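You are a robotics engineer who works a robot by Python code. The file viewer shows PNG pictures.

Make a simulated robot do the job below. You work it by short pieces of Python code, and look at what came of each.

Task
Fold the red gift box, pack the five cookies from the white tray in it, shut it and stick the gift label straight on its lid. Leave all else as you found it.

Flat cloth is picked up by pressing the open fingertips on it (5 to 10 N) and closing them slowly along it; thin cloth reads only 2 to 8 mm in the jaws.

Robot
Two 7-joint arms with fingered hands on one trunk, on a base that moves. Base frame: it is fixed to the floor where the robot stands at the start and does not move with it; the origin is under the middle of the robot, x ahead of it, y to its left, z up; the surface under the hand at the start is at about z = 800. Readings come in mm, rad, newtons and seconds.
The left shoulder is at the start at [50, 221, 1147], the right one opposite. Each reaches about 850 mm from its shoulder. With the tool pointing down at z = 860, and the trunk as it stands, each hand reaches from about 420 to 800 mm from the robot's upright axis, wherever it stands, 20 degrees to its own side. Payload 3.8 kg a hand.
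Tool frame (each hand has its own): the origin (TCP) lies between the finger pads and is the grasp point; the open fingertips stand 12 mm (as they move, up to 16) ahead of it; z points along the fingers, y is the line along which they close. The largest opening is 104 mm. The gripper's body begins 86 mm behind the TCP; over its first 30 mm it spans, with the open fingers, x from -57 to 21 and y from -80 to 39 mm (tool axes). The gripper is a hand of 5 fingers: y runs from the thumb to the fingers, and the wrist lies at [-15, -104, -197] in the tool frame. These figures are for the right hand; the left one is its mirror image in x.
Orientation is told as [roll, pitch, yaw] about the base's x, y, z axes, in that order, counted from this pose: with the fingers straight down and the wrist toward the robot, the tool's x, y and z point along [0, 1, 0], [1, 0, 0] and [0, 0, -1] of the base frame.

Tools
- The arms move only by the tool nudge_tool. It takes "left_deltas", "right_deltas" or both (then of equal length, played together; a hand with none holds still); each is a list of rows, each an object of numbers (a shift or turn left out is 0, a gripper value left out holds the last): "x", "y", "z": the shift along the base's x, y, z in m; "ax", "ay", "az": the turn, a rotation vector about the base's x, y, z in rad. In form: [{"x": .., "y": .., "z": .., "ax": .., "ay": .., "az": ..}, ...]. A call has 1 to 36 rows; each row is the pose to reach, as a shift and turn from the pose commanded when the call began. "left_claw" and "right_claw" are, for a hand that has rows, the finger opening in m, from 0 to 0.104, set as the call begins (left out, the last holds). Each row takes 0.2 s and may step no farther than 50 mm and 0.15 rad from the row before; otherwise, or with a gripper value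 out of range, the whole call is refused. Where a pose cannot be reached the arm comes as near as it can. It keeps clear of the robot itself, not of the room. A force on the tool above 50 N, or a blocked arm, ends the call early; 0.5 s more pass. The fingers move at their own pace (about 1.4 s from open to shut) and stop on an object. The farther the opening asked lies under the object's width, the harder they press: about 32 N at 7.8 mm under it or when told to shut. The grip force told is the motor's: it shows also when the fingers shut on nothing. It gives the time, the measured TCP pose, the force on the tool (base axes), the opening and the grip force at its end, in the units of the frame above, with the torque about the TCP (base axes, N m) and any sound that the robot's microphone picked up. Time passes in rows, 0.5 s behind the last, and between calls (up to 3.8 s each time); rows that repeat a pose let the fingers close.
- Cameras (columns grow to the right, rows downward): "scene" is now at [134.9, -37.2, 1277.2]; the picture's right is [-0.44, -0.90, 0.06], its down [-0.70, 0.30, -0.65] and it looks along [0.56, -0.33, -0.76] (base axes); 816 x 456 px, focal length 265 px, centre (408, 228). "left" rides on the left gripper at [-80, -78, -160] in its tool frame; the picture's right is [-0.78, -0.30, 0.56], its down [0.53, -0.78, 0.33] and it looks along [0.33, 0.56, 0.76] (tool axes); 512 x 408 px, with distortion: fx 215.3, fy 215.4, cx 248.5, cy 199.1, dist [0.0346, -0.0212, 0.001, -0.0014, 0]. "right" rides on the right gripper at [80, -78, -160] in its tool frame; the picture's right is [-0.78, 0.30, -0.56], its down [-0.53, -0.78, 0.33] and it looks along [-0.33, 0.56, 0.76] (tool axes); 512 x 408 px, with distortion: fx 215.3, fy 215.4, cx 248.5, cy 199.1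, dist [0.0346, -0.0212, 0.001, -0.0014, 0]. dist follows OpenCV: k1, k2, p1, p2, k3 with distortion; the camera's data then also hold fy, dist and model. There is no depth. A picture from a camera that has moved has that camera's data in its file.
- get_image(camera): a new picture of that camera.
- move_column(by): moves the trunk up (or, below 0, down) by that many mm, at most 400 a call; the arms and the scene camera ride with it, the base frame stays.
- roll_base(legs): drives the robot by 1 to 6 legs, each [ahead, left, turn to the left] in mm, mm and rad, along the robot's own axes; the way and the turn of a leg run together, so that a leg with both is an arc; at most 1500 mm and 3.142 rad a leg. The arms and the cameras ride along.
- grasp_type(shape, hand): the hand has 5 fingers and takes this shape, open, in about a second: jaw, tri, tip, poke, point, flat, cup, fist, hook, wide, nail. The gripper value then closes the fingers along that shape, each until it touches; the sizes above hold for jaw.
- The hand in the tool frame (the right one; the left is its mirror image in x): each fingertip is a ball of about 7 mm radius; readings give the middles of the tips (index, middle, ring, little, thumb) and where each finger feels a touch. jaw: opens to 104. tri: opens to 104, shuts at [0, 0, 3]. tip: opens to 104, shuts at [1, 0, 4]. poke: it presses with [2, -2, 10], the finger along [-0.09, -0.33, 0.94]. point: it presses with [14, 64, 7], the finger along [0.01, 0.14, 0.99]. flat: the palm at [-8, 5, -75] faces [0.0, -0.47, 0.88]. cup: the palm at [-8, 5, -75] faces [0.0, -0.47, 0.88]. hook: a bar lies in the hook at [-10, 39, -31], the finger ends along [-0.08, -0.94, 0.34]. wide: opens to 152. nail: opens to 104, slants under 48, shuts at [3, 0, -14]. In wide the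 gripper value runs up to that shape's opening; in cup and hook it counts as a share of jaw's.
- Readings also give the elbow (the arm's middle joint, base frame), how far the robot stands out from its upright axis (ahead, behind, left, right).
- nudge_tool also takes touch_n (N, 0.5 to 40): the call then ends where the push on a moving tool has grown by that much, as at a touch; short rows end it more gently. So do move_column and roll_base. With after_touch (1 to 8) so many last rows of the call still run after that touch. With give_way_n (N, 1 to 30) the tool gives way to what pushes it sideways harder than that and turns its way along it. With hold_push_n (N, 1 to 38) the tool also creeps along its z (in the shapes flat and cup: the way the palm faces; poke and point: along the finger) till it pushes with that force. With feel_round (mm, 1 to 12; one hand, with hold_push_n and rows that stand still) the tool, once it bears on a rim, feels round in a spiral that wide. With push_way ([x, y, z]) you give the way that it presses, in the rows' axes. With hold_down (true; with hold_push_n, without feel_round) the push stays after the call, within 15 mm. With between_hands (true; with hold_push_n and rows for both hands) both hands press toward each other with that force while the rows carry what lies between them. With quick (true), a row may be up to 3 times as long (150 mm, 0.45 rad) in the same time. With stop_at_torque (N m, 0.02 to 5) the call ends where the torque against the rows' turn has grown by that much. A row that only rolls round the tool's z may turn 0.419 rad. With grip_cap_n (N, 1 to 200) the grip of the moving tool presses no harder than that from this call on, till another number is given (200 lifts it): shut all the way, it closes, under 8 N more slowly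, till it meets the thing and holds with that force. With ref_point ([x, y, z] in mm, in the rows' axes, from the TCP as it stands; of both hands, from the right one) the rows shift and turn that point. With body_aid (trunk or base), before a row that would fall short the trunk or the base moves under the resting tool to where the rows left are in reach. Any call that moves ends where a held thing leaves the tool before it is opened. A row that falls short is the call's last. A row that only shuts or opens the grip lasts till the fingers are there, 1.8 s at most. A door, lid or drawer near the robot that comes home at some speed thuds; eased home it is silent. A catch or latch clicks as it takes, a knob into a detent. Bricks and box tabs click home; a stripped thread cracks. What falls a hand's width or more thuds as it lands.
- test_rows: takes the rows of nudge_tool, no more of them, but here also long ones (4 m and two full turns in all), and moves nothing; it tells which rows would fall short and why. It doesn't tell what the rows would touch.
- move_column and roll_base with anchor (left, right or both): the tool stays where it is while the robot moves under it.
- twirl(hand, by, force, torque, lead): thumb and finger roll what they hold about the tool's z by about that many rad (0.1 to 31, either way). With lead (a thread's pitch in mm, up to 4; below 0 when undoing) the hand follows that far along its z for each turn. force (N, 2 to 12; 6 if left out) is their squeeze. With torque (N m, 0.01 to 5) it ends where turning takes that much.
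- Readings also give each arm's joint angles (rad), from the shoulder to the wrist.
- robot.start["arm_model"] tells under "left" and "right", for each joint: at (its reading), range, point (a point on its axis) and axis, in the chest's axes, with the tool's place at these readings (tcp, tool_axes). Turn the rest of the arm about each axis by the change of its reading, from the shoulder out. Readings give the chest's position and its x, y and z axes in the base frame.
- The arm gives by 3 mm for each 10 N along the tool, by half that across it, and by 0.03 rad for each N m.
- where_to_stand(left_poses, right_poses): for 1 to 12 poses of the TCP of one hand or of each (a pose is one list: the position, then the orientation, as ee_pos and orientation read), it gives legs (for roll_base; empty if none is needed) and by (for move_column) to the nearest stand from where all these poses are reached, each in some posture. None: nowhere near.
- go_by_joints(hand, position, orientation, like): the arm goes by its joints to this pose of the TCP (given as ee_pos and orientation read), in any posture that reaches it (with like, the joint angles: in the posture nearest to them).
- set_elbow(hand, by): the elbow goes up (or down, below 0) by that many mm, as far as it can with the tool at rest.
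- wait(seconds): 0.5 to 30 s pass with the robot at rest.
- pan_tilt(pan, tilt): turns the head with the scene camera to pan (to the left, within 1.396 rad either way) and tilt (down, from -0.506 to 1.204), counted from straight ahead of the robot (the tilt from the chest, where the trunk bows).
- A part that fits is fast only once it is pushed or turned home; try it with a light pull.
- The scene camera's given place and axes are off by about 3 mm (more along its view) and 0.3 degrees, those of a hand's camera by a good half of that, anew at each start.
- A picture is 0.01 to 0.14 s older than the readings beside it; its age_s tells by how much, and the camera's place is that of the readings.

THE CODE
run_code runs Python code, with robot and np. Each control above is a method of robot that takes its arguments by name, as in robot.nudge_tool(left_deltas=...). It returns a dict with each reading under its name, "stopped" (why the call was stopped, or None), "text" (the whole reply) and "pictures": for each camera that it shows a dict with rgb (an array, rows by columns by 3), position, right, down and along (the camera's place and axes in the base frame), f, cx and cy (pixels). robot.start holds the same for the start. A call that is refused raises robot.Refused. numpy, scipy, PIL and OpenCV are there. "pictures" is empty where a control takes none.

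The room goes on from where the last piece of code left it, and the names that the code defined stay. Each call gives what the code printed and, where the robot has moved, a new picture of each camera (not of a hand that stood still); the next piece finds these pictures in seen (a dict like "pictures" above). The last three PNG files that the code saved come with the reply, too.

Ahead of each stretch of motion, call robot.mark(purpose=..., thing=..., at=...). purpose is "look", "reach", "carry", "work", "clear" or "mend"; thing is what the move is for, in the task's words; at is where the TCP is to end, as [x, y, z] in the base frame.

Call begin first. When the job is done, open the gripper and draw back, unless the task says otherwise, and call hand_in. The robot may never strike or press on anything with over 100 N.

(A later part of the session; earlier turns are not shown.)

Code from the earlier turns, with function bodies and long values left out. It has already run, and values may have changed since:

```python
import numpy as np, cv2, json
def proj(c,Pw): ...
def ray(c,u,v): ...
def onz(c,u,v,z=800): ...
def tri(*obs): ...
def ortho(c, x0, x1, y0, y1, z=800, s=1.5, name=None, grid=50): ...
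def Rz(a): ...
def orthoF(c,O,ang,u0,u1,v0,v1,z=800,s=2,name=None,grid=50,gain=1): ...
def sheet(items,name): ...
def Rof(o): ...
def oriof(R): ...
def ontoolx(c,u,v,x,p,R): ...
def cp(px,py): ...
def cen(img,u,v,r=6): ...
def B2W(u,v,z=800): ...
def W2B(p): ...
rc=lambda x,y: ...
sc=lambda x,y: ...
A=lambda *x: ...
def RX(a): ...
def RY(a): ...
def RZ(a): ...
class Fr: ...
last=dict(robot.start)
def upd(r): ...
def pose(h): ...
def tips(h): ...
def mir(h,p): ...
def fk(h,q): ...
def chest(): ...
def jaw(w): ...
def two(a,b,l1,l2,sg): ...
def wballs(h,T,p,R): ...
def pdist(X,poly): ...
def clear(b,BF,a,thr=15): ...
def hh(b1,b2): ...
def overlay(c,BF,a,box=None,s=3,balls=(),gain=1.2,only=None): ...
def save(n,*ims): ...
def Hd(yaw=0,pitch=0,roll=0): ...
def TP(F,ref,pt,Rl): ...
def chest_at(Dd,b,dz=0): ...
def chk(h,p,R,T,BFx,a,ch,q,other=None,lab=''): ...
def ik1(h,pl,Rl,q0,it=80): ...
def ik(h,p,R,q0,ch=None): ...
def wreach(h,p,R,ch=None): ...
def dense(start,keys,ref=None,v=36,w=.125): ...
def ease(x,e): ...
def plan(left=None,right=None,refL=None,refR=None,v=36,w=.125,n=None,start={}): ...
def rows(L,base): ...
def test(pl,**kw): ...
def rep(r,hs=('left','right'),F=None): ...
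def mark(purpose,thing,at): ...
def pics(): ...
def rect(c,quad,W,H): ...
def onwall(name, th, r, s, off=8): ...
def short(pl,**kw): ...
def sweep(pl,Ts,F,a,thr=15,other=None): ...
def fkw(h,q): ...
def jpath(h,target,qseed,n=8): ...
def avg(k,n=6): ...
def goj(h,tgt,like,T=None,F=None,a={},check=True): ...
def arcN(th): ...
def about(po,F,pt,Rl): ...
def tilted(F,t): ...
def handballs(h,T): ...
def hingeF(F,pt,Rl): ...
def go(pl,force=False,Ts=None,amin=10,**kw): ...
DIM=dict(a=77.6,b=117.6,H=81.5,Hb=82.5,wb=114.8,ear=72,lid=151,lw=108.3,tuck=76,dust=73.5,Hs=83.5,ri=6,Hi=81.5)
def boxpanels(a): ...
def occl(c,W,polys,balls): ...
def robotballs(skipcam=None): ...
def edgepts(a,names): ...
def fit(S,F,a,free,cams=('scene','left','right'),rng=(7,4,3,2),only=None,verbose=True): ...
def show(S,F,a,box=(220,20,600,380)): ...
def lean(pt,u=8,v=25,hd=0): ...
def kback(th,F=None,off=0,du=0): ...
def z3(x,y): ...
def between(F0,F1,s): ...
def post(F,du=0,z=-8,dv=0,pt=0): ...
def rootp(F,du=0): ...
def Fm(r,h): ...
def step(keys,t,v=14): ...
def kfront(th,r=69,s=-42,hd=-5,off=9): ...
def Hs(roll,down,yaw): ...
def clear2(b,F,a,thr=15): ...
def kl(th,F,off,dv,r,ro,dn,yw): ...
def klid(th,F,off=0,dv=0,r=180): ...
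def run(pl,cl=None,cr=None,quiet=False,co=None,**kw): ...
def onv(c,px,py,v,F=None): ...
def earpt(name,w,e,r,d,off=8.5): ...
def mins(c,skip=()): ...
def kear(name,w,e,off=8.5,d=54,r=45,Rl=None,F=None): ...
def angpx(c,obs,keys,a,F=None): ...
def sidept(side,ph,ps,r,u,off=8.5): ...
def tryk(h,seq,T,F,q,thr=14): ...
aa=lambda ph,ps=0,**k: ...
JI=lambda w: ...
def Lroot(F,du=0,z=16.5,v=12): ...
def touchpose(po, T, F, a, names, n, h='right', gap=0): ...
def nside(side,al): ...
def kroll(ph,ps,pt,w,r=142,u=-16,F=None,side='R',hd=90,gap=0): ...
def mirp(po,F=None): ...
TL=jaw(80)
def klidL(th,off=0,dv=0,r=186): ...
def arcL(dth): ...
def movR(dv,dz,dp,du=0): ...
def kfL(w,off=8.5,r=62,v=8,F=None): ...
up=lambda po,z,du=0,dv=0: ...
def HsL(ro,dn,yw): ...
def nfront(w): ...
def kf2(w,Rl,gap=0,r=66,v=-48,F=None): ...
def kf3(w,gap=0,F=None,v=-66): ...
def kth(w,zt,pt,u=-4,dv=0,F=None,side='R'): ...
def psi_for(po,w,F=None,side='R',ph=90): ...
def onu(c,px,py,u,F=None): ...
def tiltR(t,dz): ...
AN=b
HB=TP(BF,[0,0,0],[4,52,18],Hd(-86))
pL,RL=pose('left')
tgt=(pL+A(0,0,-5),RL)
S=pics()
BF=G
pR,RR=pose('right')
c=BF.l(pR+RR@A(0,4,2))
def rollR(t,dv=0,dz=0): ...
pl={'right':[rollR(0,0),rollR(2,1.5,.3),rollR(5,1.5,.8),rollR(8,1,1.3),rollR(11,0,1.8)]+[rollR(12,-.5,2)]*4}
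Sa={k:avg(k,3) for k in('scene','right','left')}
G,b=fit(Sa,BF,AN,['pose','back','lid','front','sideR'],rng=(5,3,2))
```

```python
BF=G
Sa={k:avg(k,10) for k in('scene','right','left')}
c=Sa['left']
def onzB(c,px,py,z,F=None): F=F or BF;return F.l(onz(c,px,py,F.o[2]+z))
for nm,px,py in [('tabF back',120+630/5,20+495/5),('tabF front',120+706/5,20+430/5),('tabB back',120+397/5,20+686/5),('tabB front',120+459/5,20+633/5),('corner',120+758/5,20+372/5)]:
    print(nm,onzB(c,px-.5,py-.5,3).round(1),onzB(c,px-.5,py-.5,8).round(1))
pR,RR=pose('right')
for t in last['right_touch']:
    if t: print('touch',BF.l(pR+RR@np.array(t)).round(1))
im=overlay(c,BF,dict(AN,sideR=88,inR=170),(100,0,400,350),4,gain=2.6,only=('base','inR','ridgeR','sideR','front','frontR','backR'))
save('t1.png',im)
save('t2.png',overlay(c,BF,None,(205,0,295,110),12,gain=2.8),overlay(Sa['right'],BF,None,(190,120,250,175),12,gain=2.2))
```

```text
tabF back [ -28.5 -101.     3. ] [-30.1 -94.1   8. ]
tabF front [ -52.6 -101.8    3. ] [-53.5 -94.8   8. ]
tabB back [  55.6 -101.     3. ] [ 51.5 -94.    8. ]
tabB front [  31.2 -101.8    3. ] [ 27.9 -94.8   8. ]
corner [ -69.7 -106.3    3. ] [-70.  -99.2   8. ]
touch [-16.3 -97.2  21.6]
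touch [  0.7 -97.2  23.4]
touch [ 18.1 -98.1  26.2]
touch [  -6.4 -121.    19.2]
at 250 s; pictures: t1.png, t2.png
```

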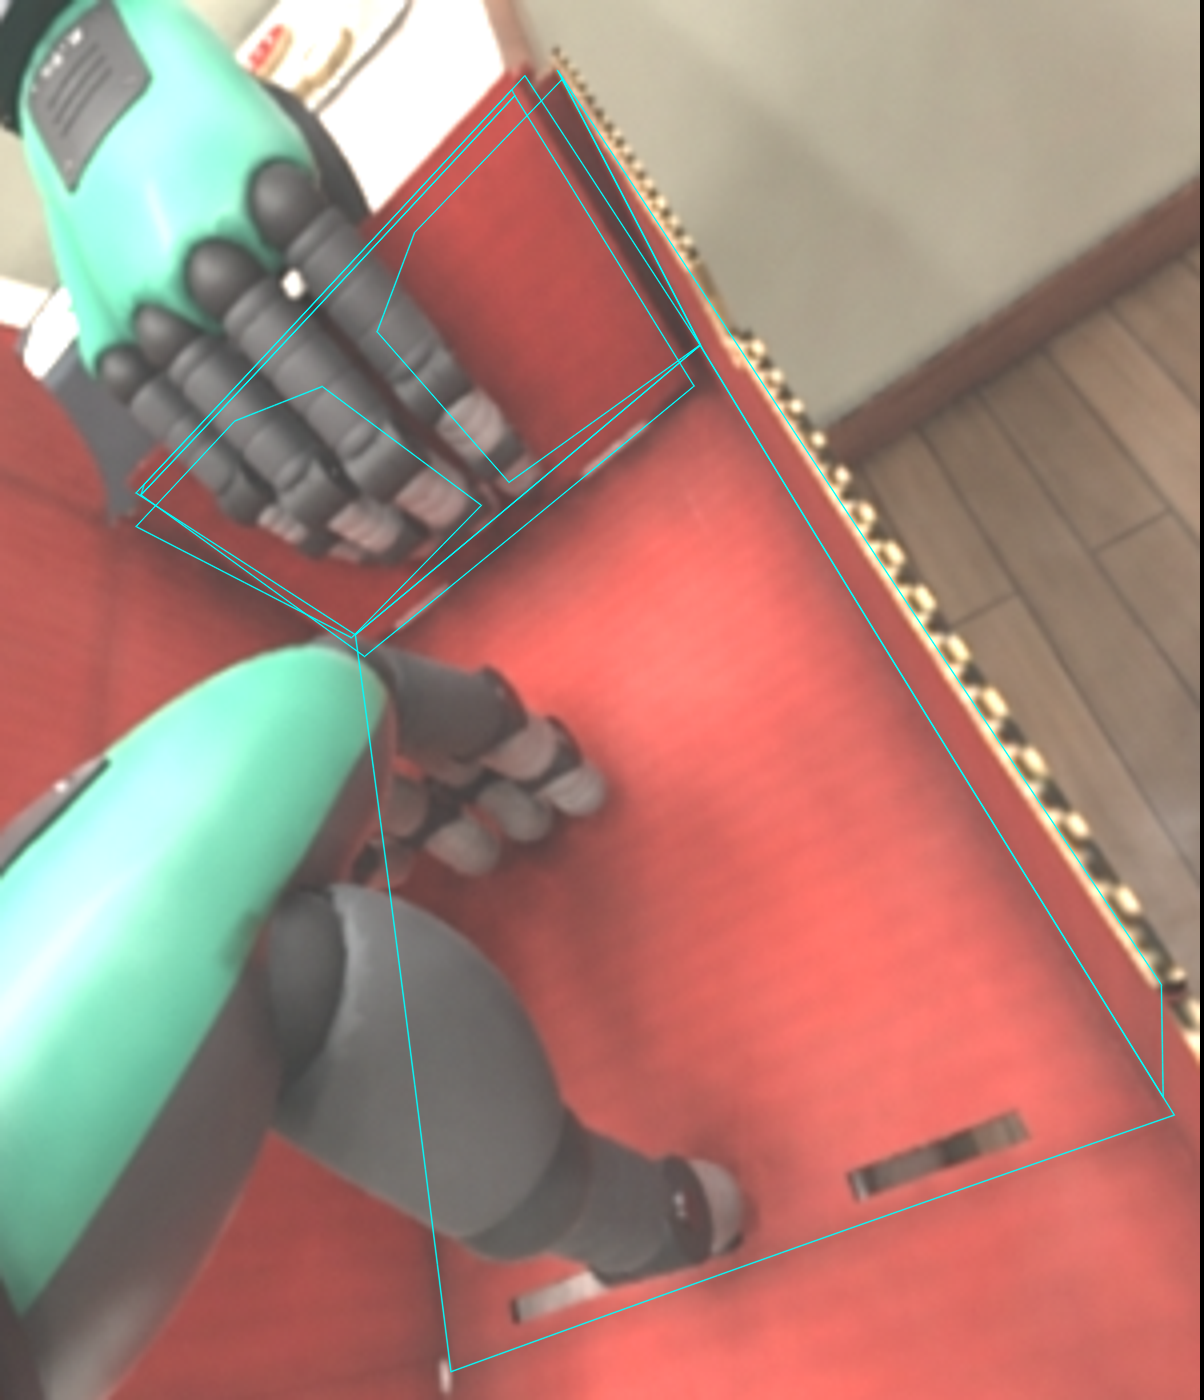

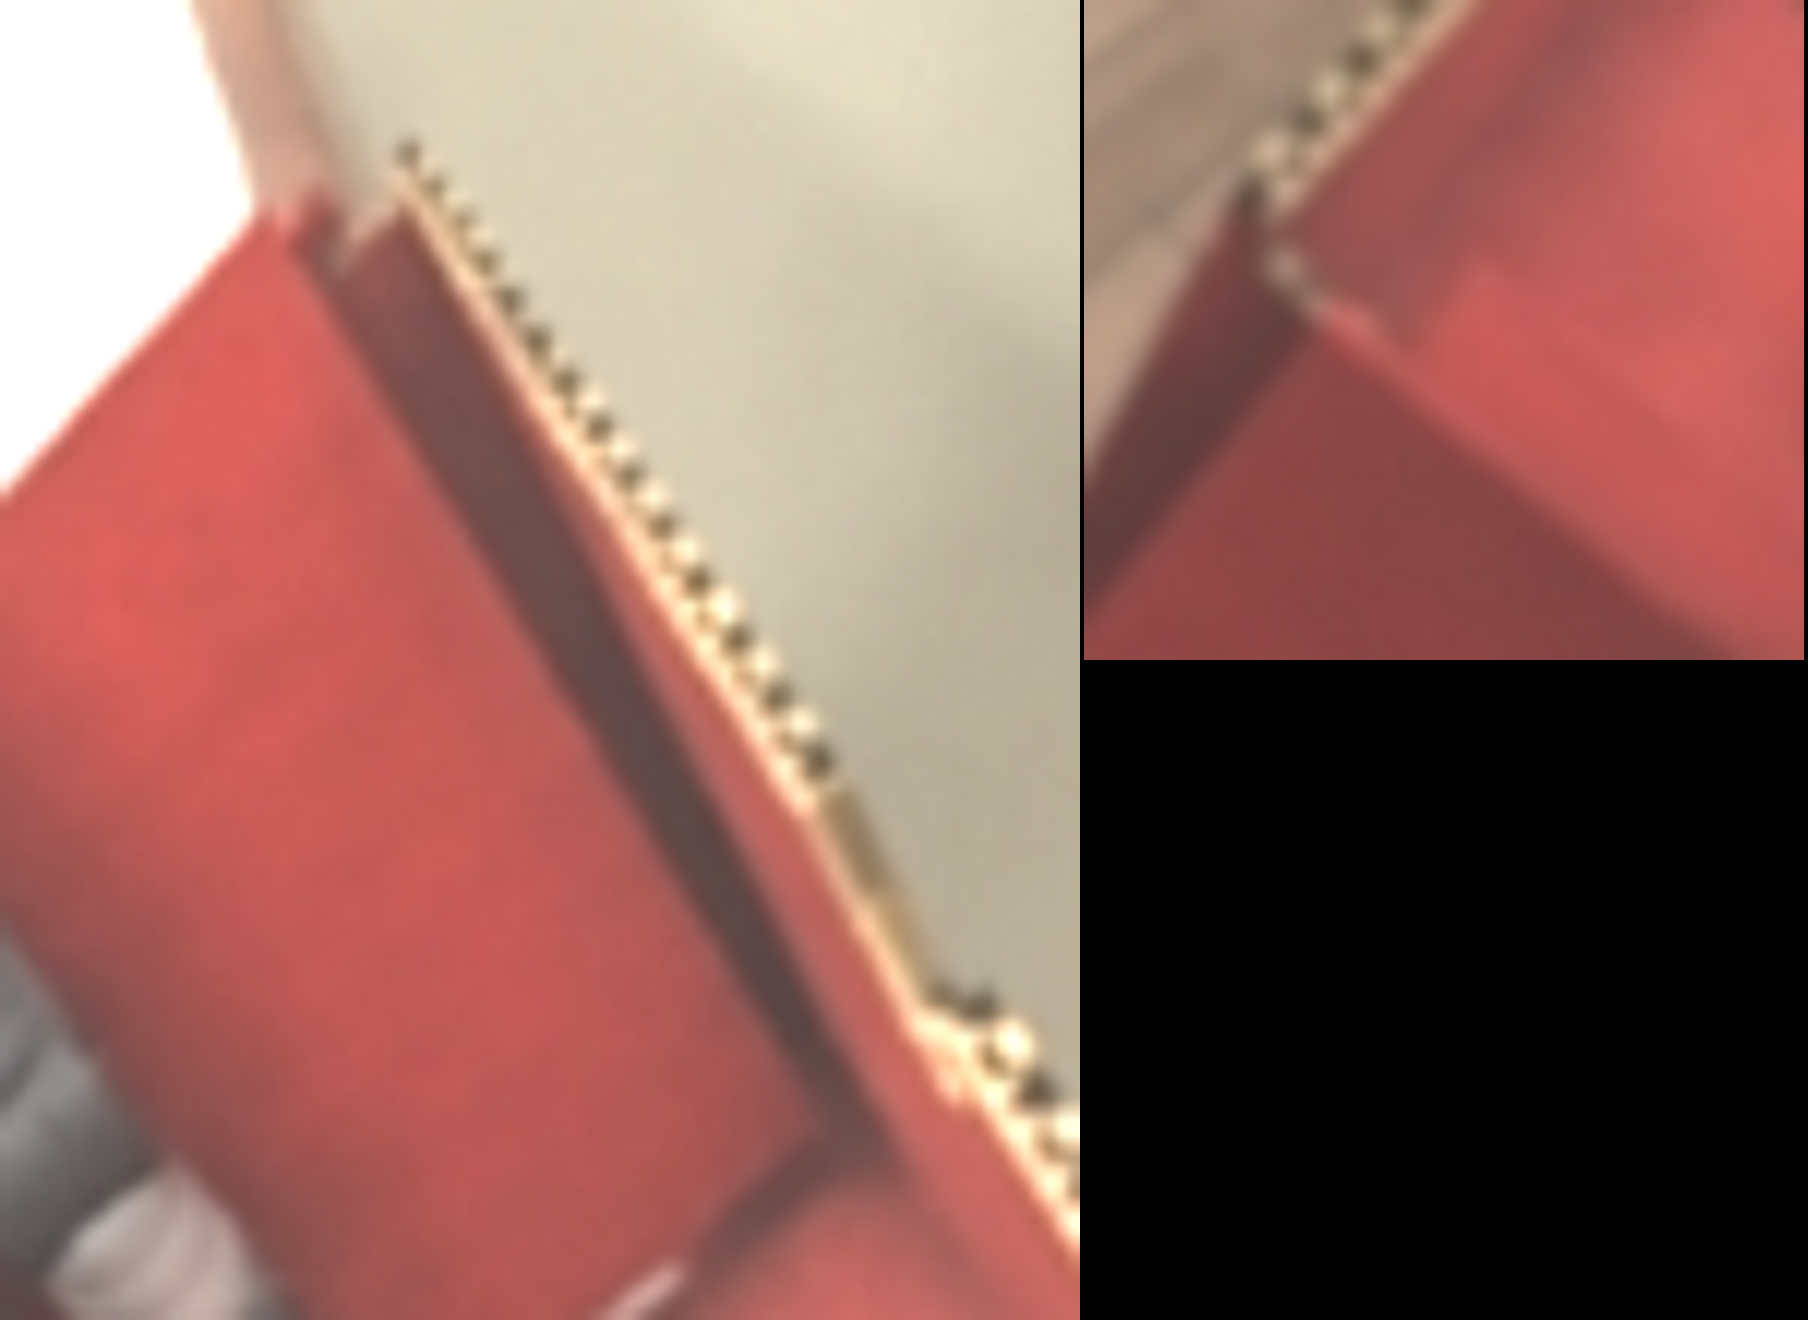

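```python
pR,RR=pose('right')
p1=pR+BF.R@A(0,3,0)
pl={'right':[(p1,RR)]*2+[(p1+A(0,0,-z),RR) for z in(2,4,6,8,10,12,14)]}
mark('mend','red gift box: press the right fold down',pl['right'][-1][0])
r=run(pl,cr=32,touch_n=10);print(tips('right'))
Sa={k:avg(k,3) for k in('scene','right','left')}
save('t1.png',overlay(Sa['left'],G,None,(120,20,330,220),5,gain=2.6),overlay(Sa['right'],G,None,(130,100,310,290),5,gain=2.2))
```

```text
stopped: None t 252.2
  right B [  -8.7 -111.1   13.8] F [ 0.2 -1.5  6.2] M [-0.07  0.03 -0.03] w 30.8 g 1.3 q [ 0.6  0.5 -0.5  1.6  1.5 -1.5 -1.2]
  > left_still pressing with: 30
  > left_touch: [-, [8.3, 46.2, 11.6], -, -, [-4.0, -56.1, 10.4]]
  > right_touch: [[7.2, 18.0, 3.5], -, -, -, [1.8, -15.3, 8.3]]
  > right joints allow a turn about the tool's z of: [2.793, -2.094]
  > stops so far: 1
  off right [-0.9 -1.   5. ] 0.4
[[  5.5  23.4   3.6]
 [-11.   23.9   2.7]
 [-28.3  20.3   0.2]
 [-43.3  23.8 -12.1]
 [ -0.3 -15.8   1.7]]
at 252 s; pictures: scene, right, t1.png
```

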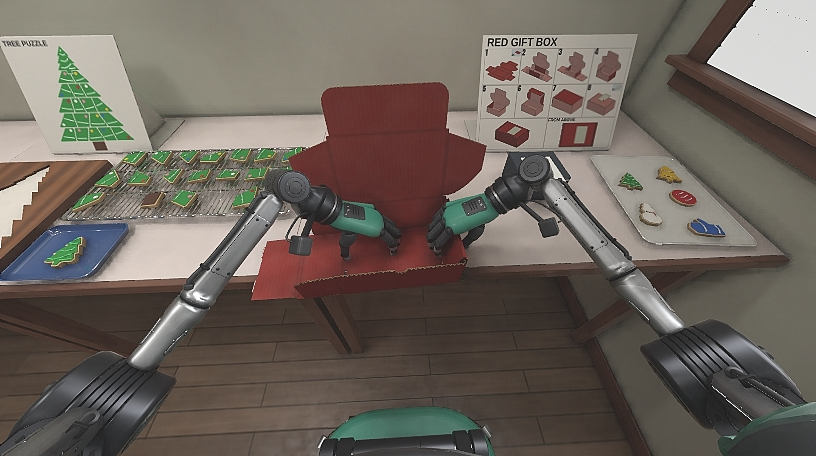

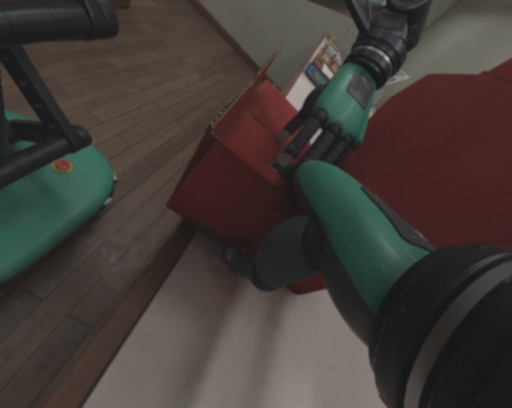

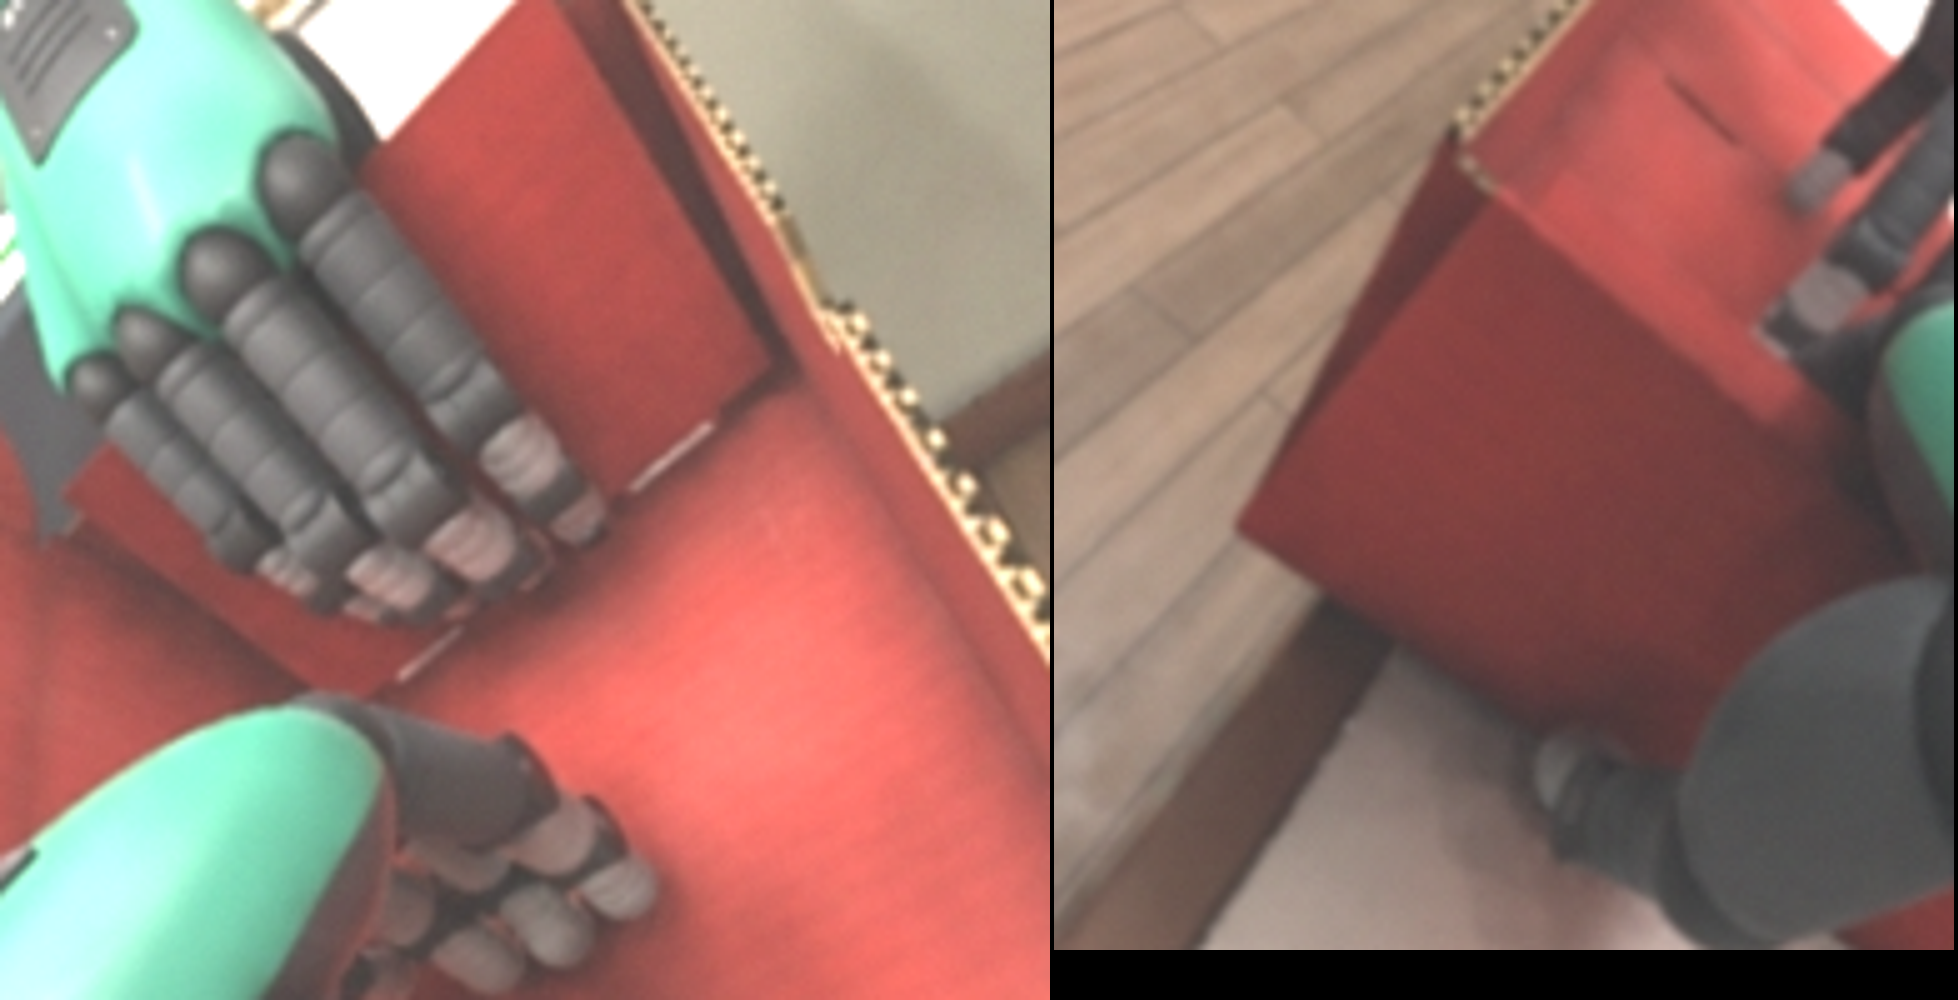

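```python
import inspect
S={k:avg(k,4) for k in('scene','left','right')}
save('t1.png',overlay(S['scene'],BF,None,(160,0,680,400),3))
save('t2.png',overlay(S['left'],BF,None,(0,0,512,408),3,gain=1.6))
save('t3.png',overlay(S['right'],BF,None,(0,0,512,408),3,gain=1.6))
print(last['text'])
```

```text
clock: 252.2
left_ee_pos: [382.2, -38.2, 813.8]
left_orientation: [0.014, -0.014, -1.742]
left_ft_force: [-1.6, -2.0, 30.1]
left_still pressing with: 30
left_moment: [0.02, -0.07, 0.01]
left_grip_width: 79.8
left_grasp_force: 0.0
left_shape: jaw
left_fingertips: [[-6.5, 46.7, 4.3], [10.6, 46.4, 4.0], [27.3, 48.6, 0.0], [42.9, 48.1, -15.1], [-0.4, -50.9, 3.5]]
left_touch: [-, [8.3, 46.2, 11.6], -, -, [-4.0, -56.1, 10.4]]
left_joint angles: [0.586, 0.45, -0.55, 1.768, 1.103, -1.429, -0.782]
left_elbow: [207.3, 305.7, 923.4]
right_ee_pos: [331.1, -199.0, 814.3]
right_orientation: [-0.009, -0.192, 1.42]
right_ft_force: [-0.1, -1.5, 6.2]
right_moment: [-0.06, 0.04, -0.03]
right_grip_width: 30.8
right_grasp_force: 1.3
right_shape: jaw
right_fingertips: [[5.5, 23.4, 3.6], [-11.0, 23.9, 2.7], [-28.3, 20.3, 0.2], [-43.3, 23.8, -12.1], [-0.3, -15.8, 1.7]]
right_touch: [[7.2, 18.0, 3.5], -, -, -, [1.8, -15.3, 8.3]]
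right_joint angles: [0.6, 0.546, -0.459, 1.595, 1.484, -1.525, -1.237]
right_elbow: [1.4, -359.7, 939.8]
right joints allow a turn about the tool's z of: [2.793, -2.094]
trunk travel left (down, up): [-233.0, 224.0]
robot x, y, heading: [-75.9, 42.6, -0.3]
stands out: [542.0, 364.0, 409.0, 439.0]
chest position: [-65.8, 43.0, 1159.9]
chest axes: [[0.9468, -0.2948, -0.1287], [0.2974, 0.9548, 0.0005], [0.1227, -0.0388, 0.9917]]
head pan, tilt: [-0.051, 0.75]
stops so far: 1
at 252 s; pictures: t1.png, t2.png, t3.png
```

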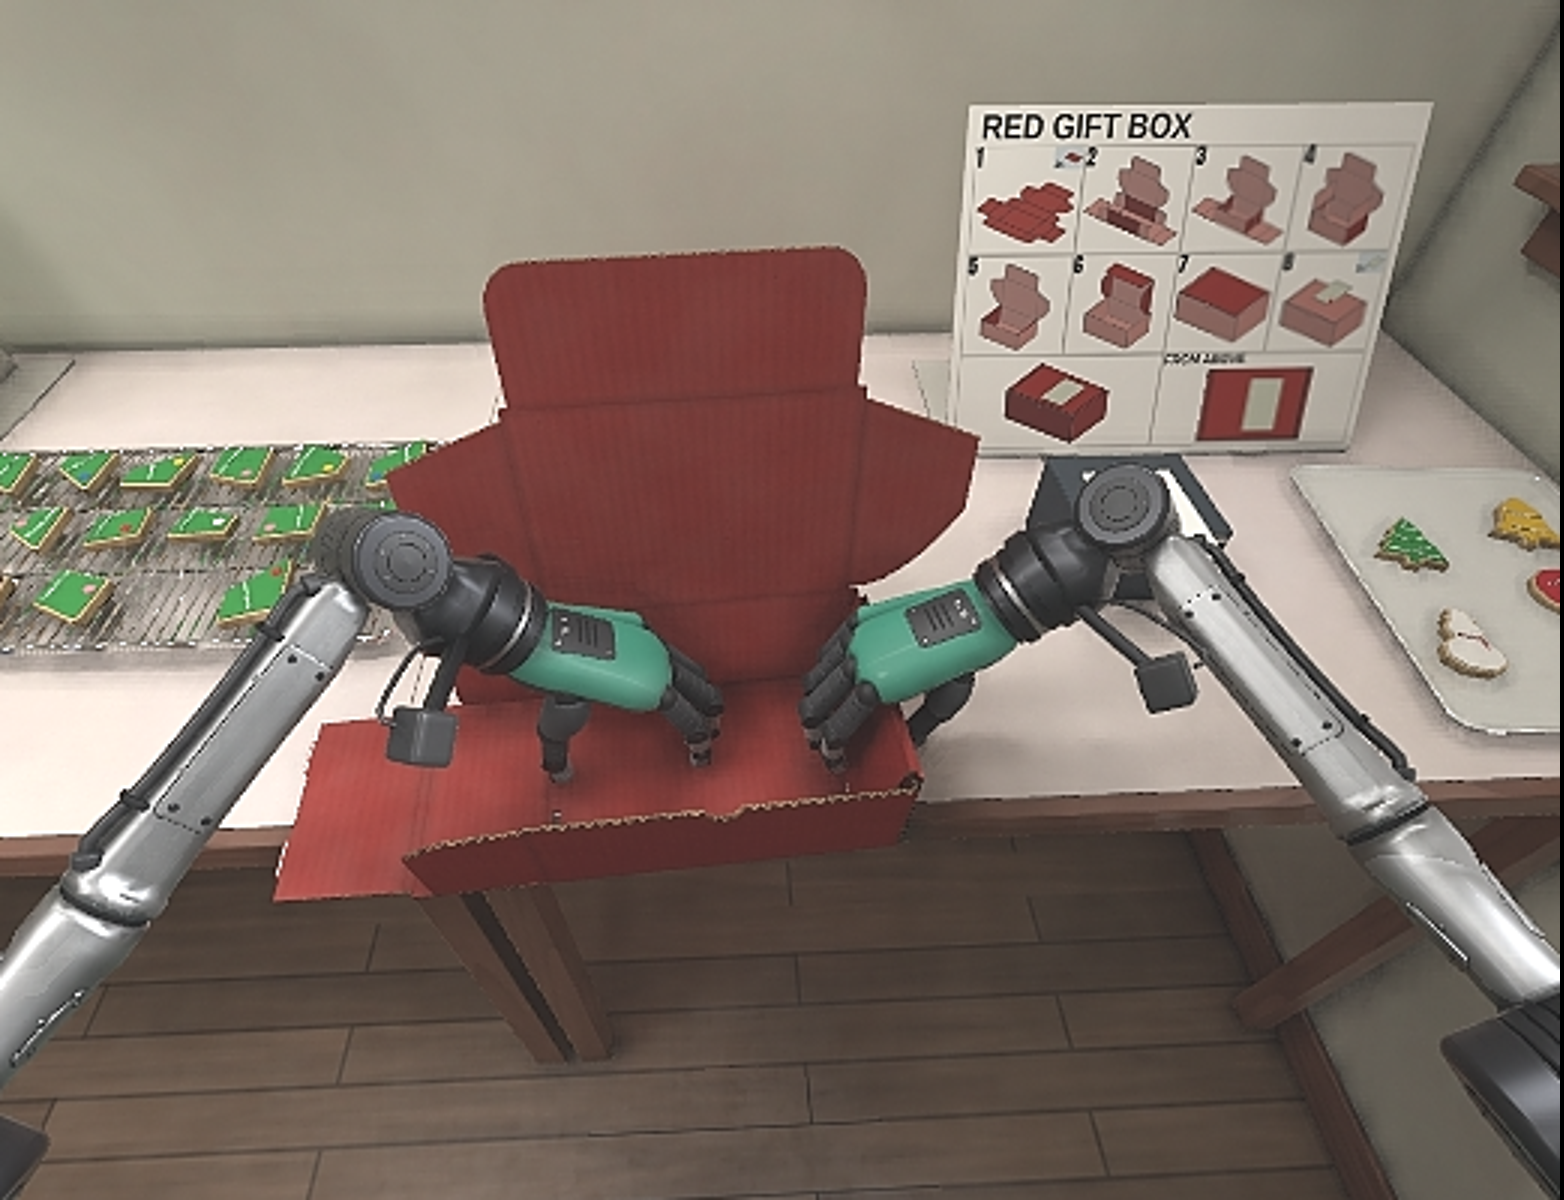

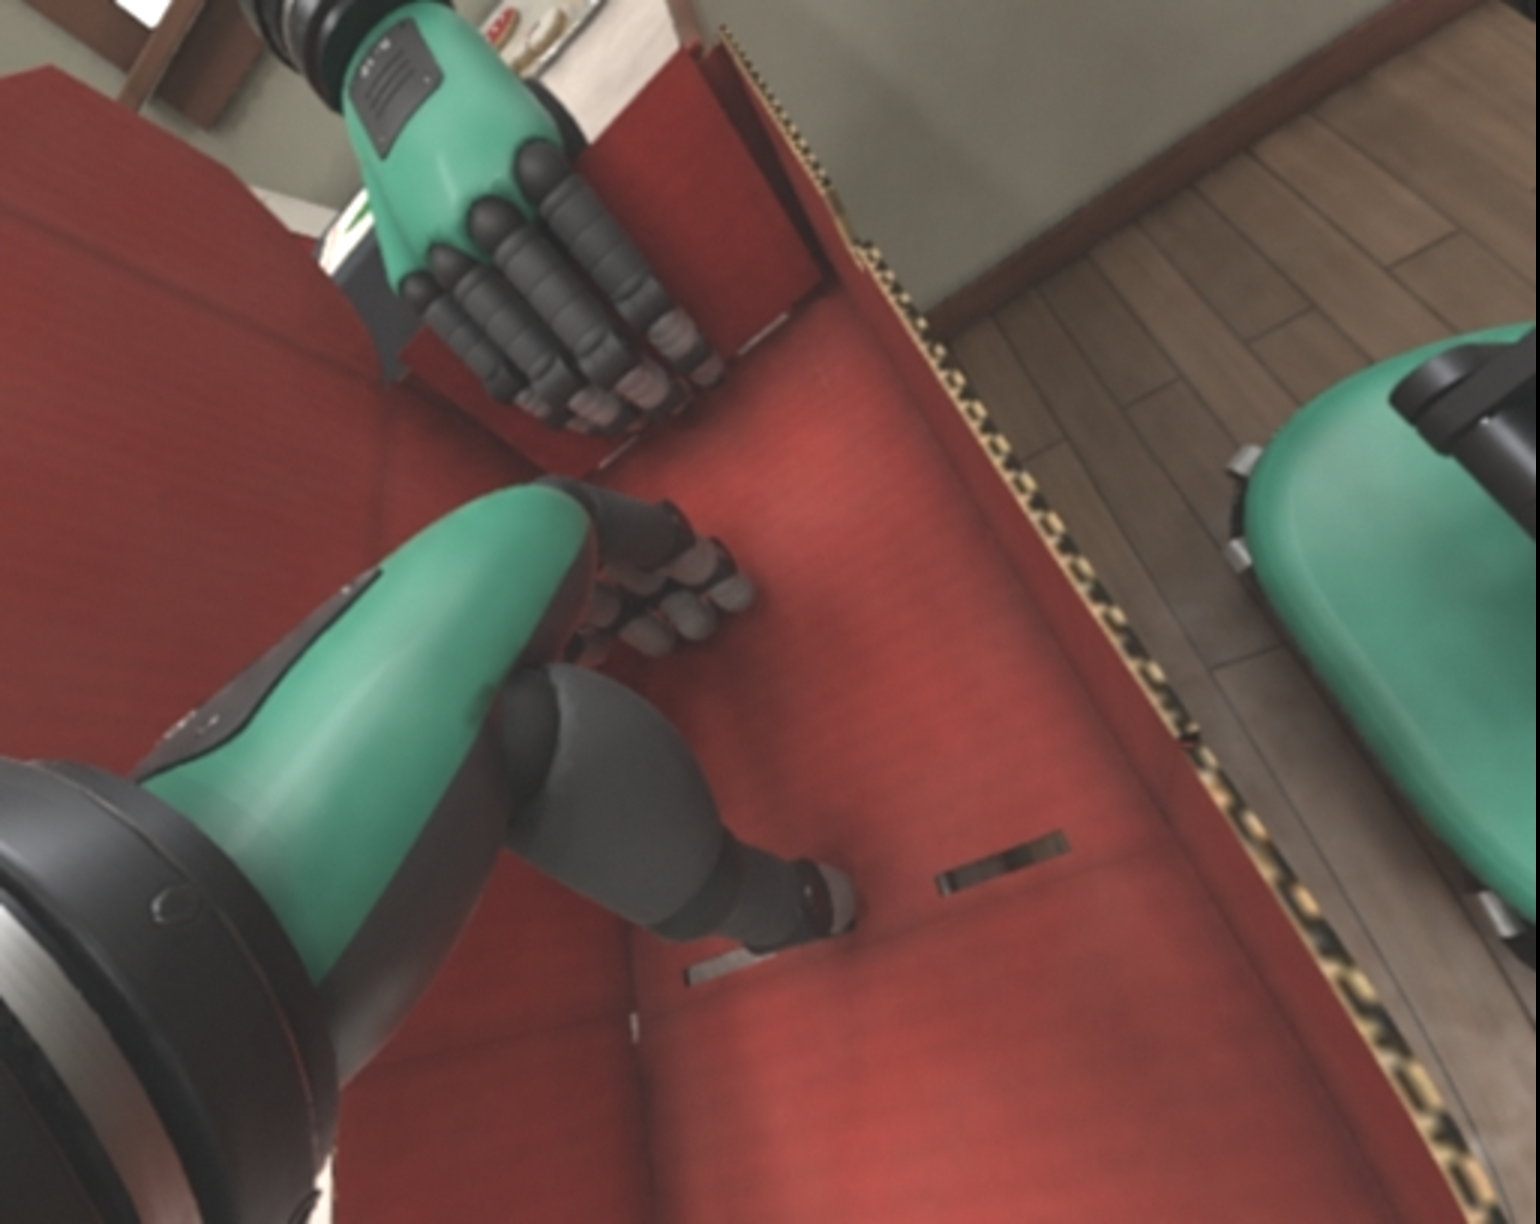

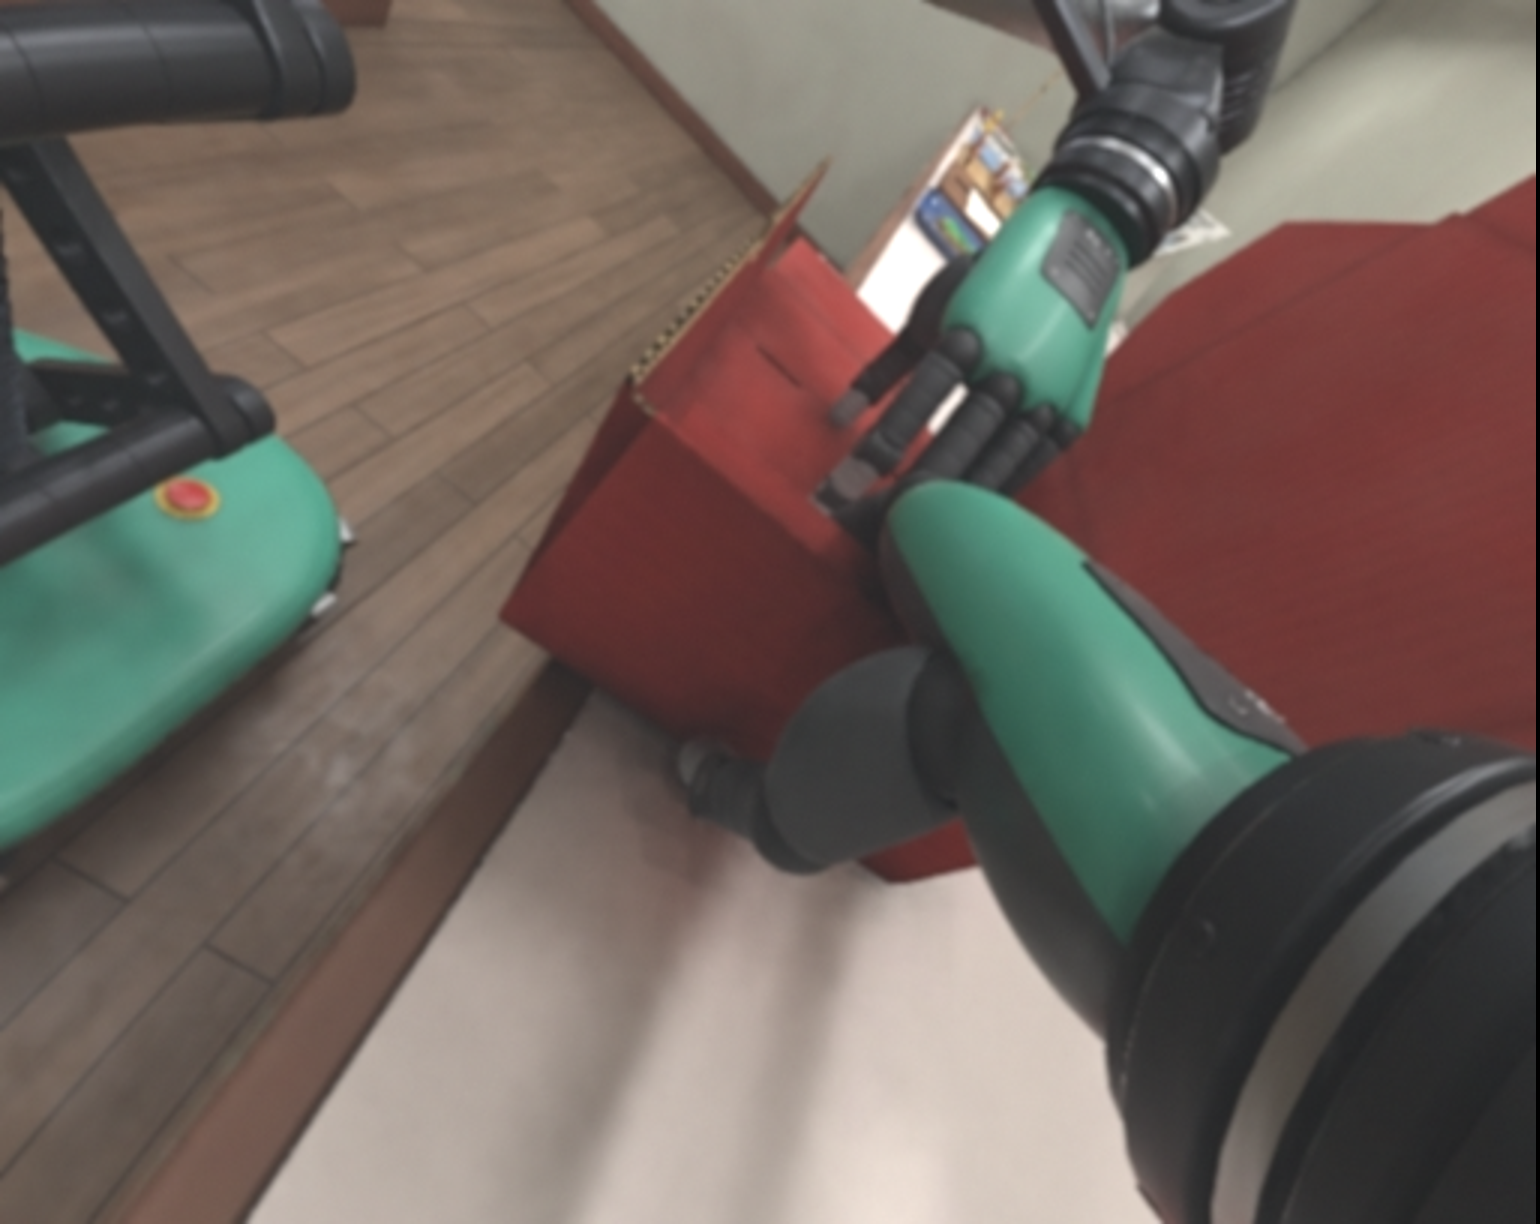

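```python
S={k:avg(k,8) for k in('scene','left','right')}
save('t1.png',overlay(S['left'],BF,None,(150,0,330,180),8,gain=2.0))
save('t2.png',overlay(S['left'],BF,AN,(150,0,330,180),8,gain=2.0,only=('base','sideR','inR','ridgeR','frontR','front')))
save('t3.png',overlay(S['right'],BF,None,(150,90,310,250),8,gain=2.0))
print(DIM)
print(BF.l(S['left']['position']),BF.l(S['right']['position']))
```

```text
{'a': 77.6, 'b': 117.6, 'H': 81.5, 'Hb': 82.5, 'wb': 114.8, 'ear': 72, 'lid': 151, 'lw': 108.3, 'tuck': 76, 'dust': 73.5, 'Hs': 83.5, 'ri': 6, 'Hi': 81.5}
[-81.3218812 132.9767912 169.9      ] [ -80.4801856  -224.14620098  157.4       ]
at 252 s; pictures: t1.png, t2.png, t3.png
```

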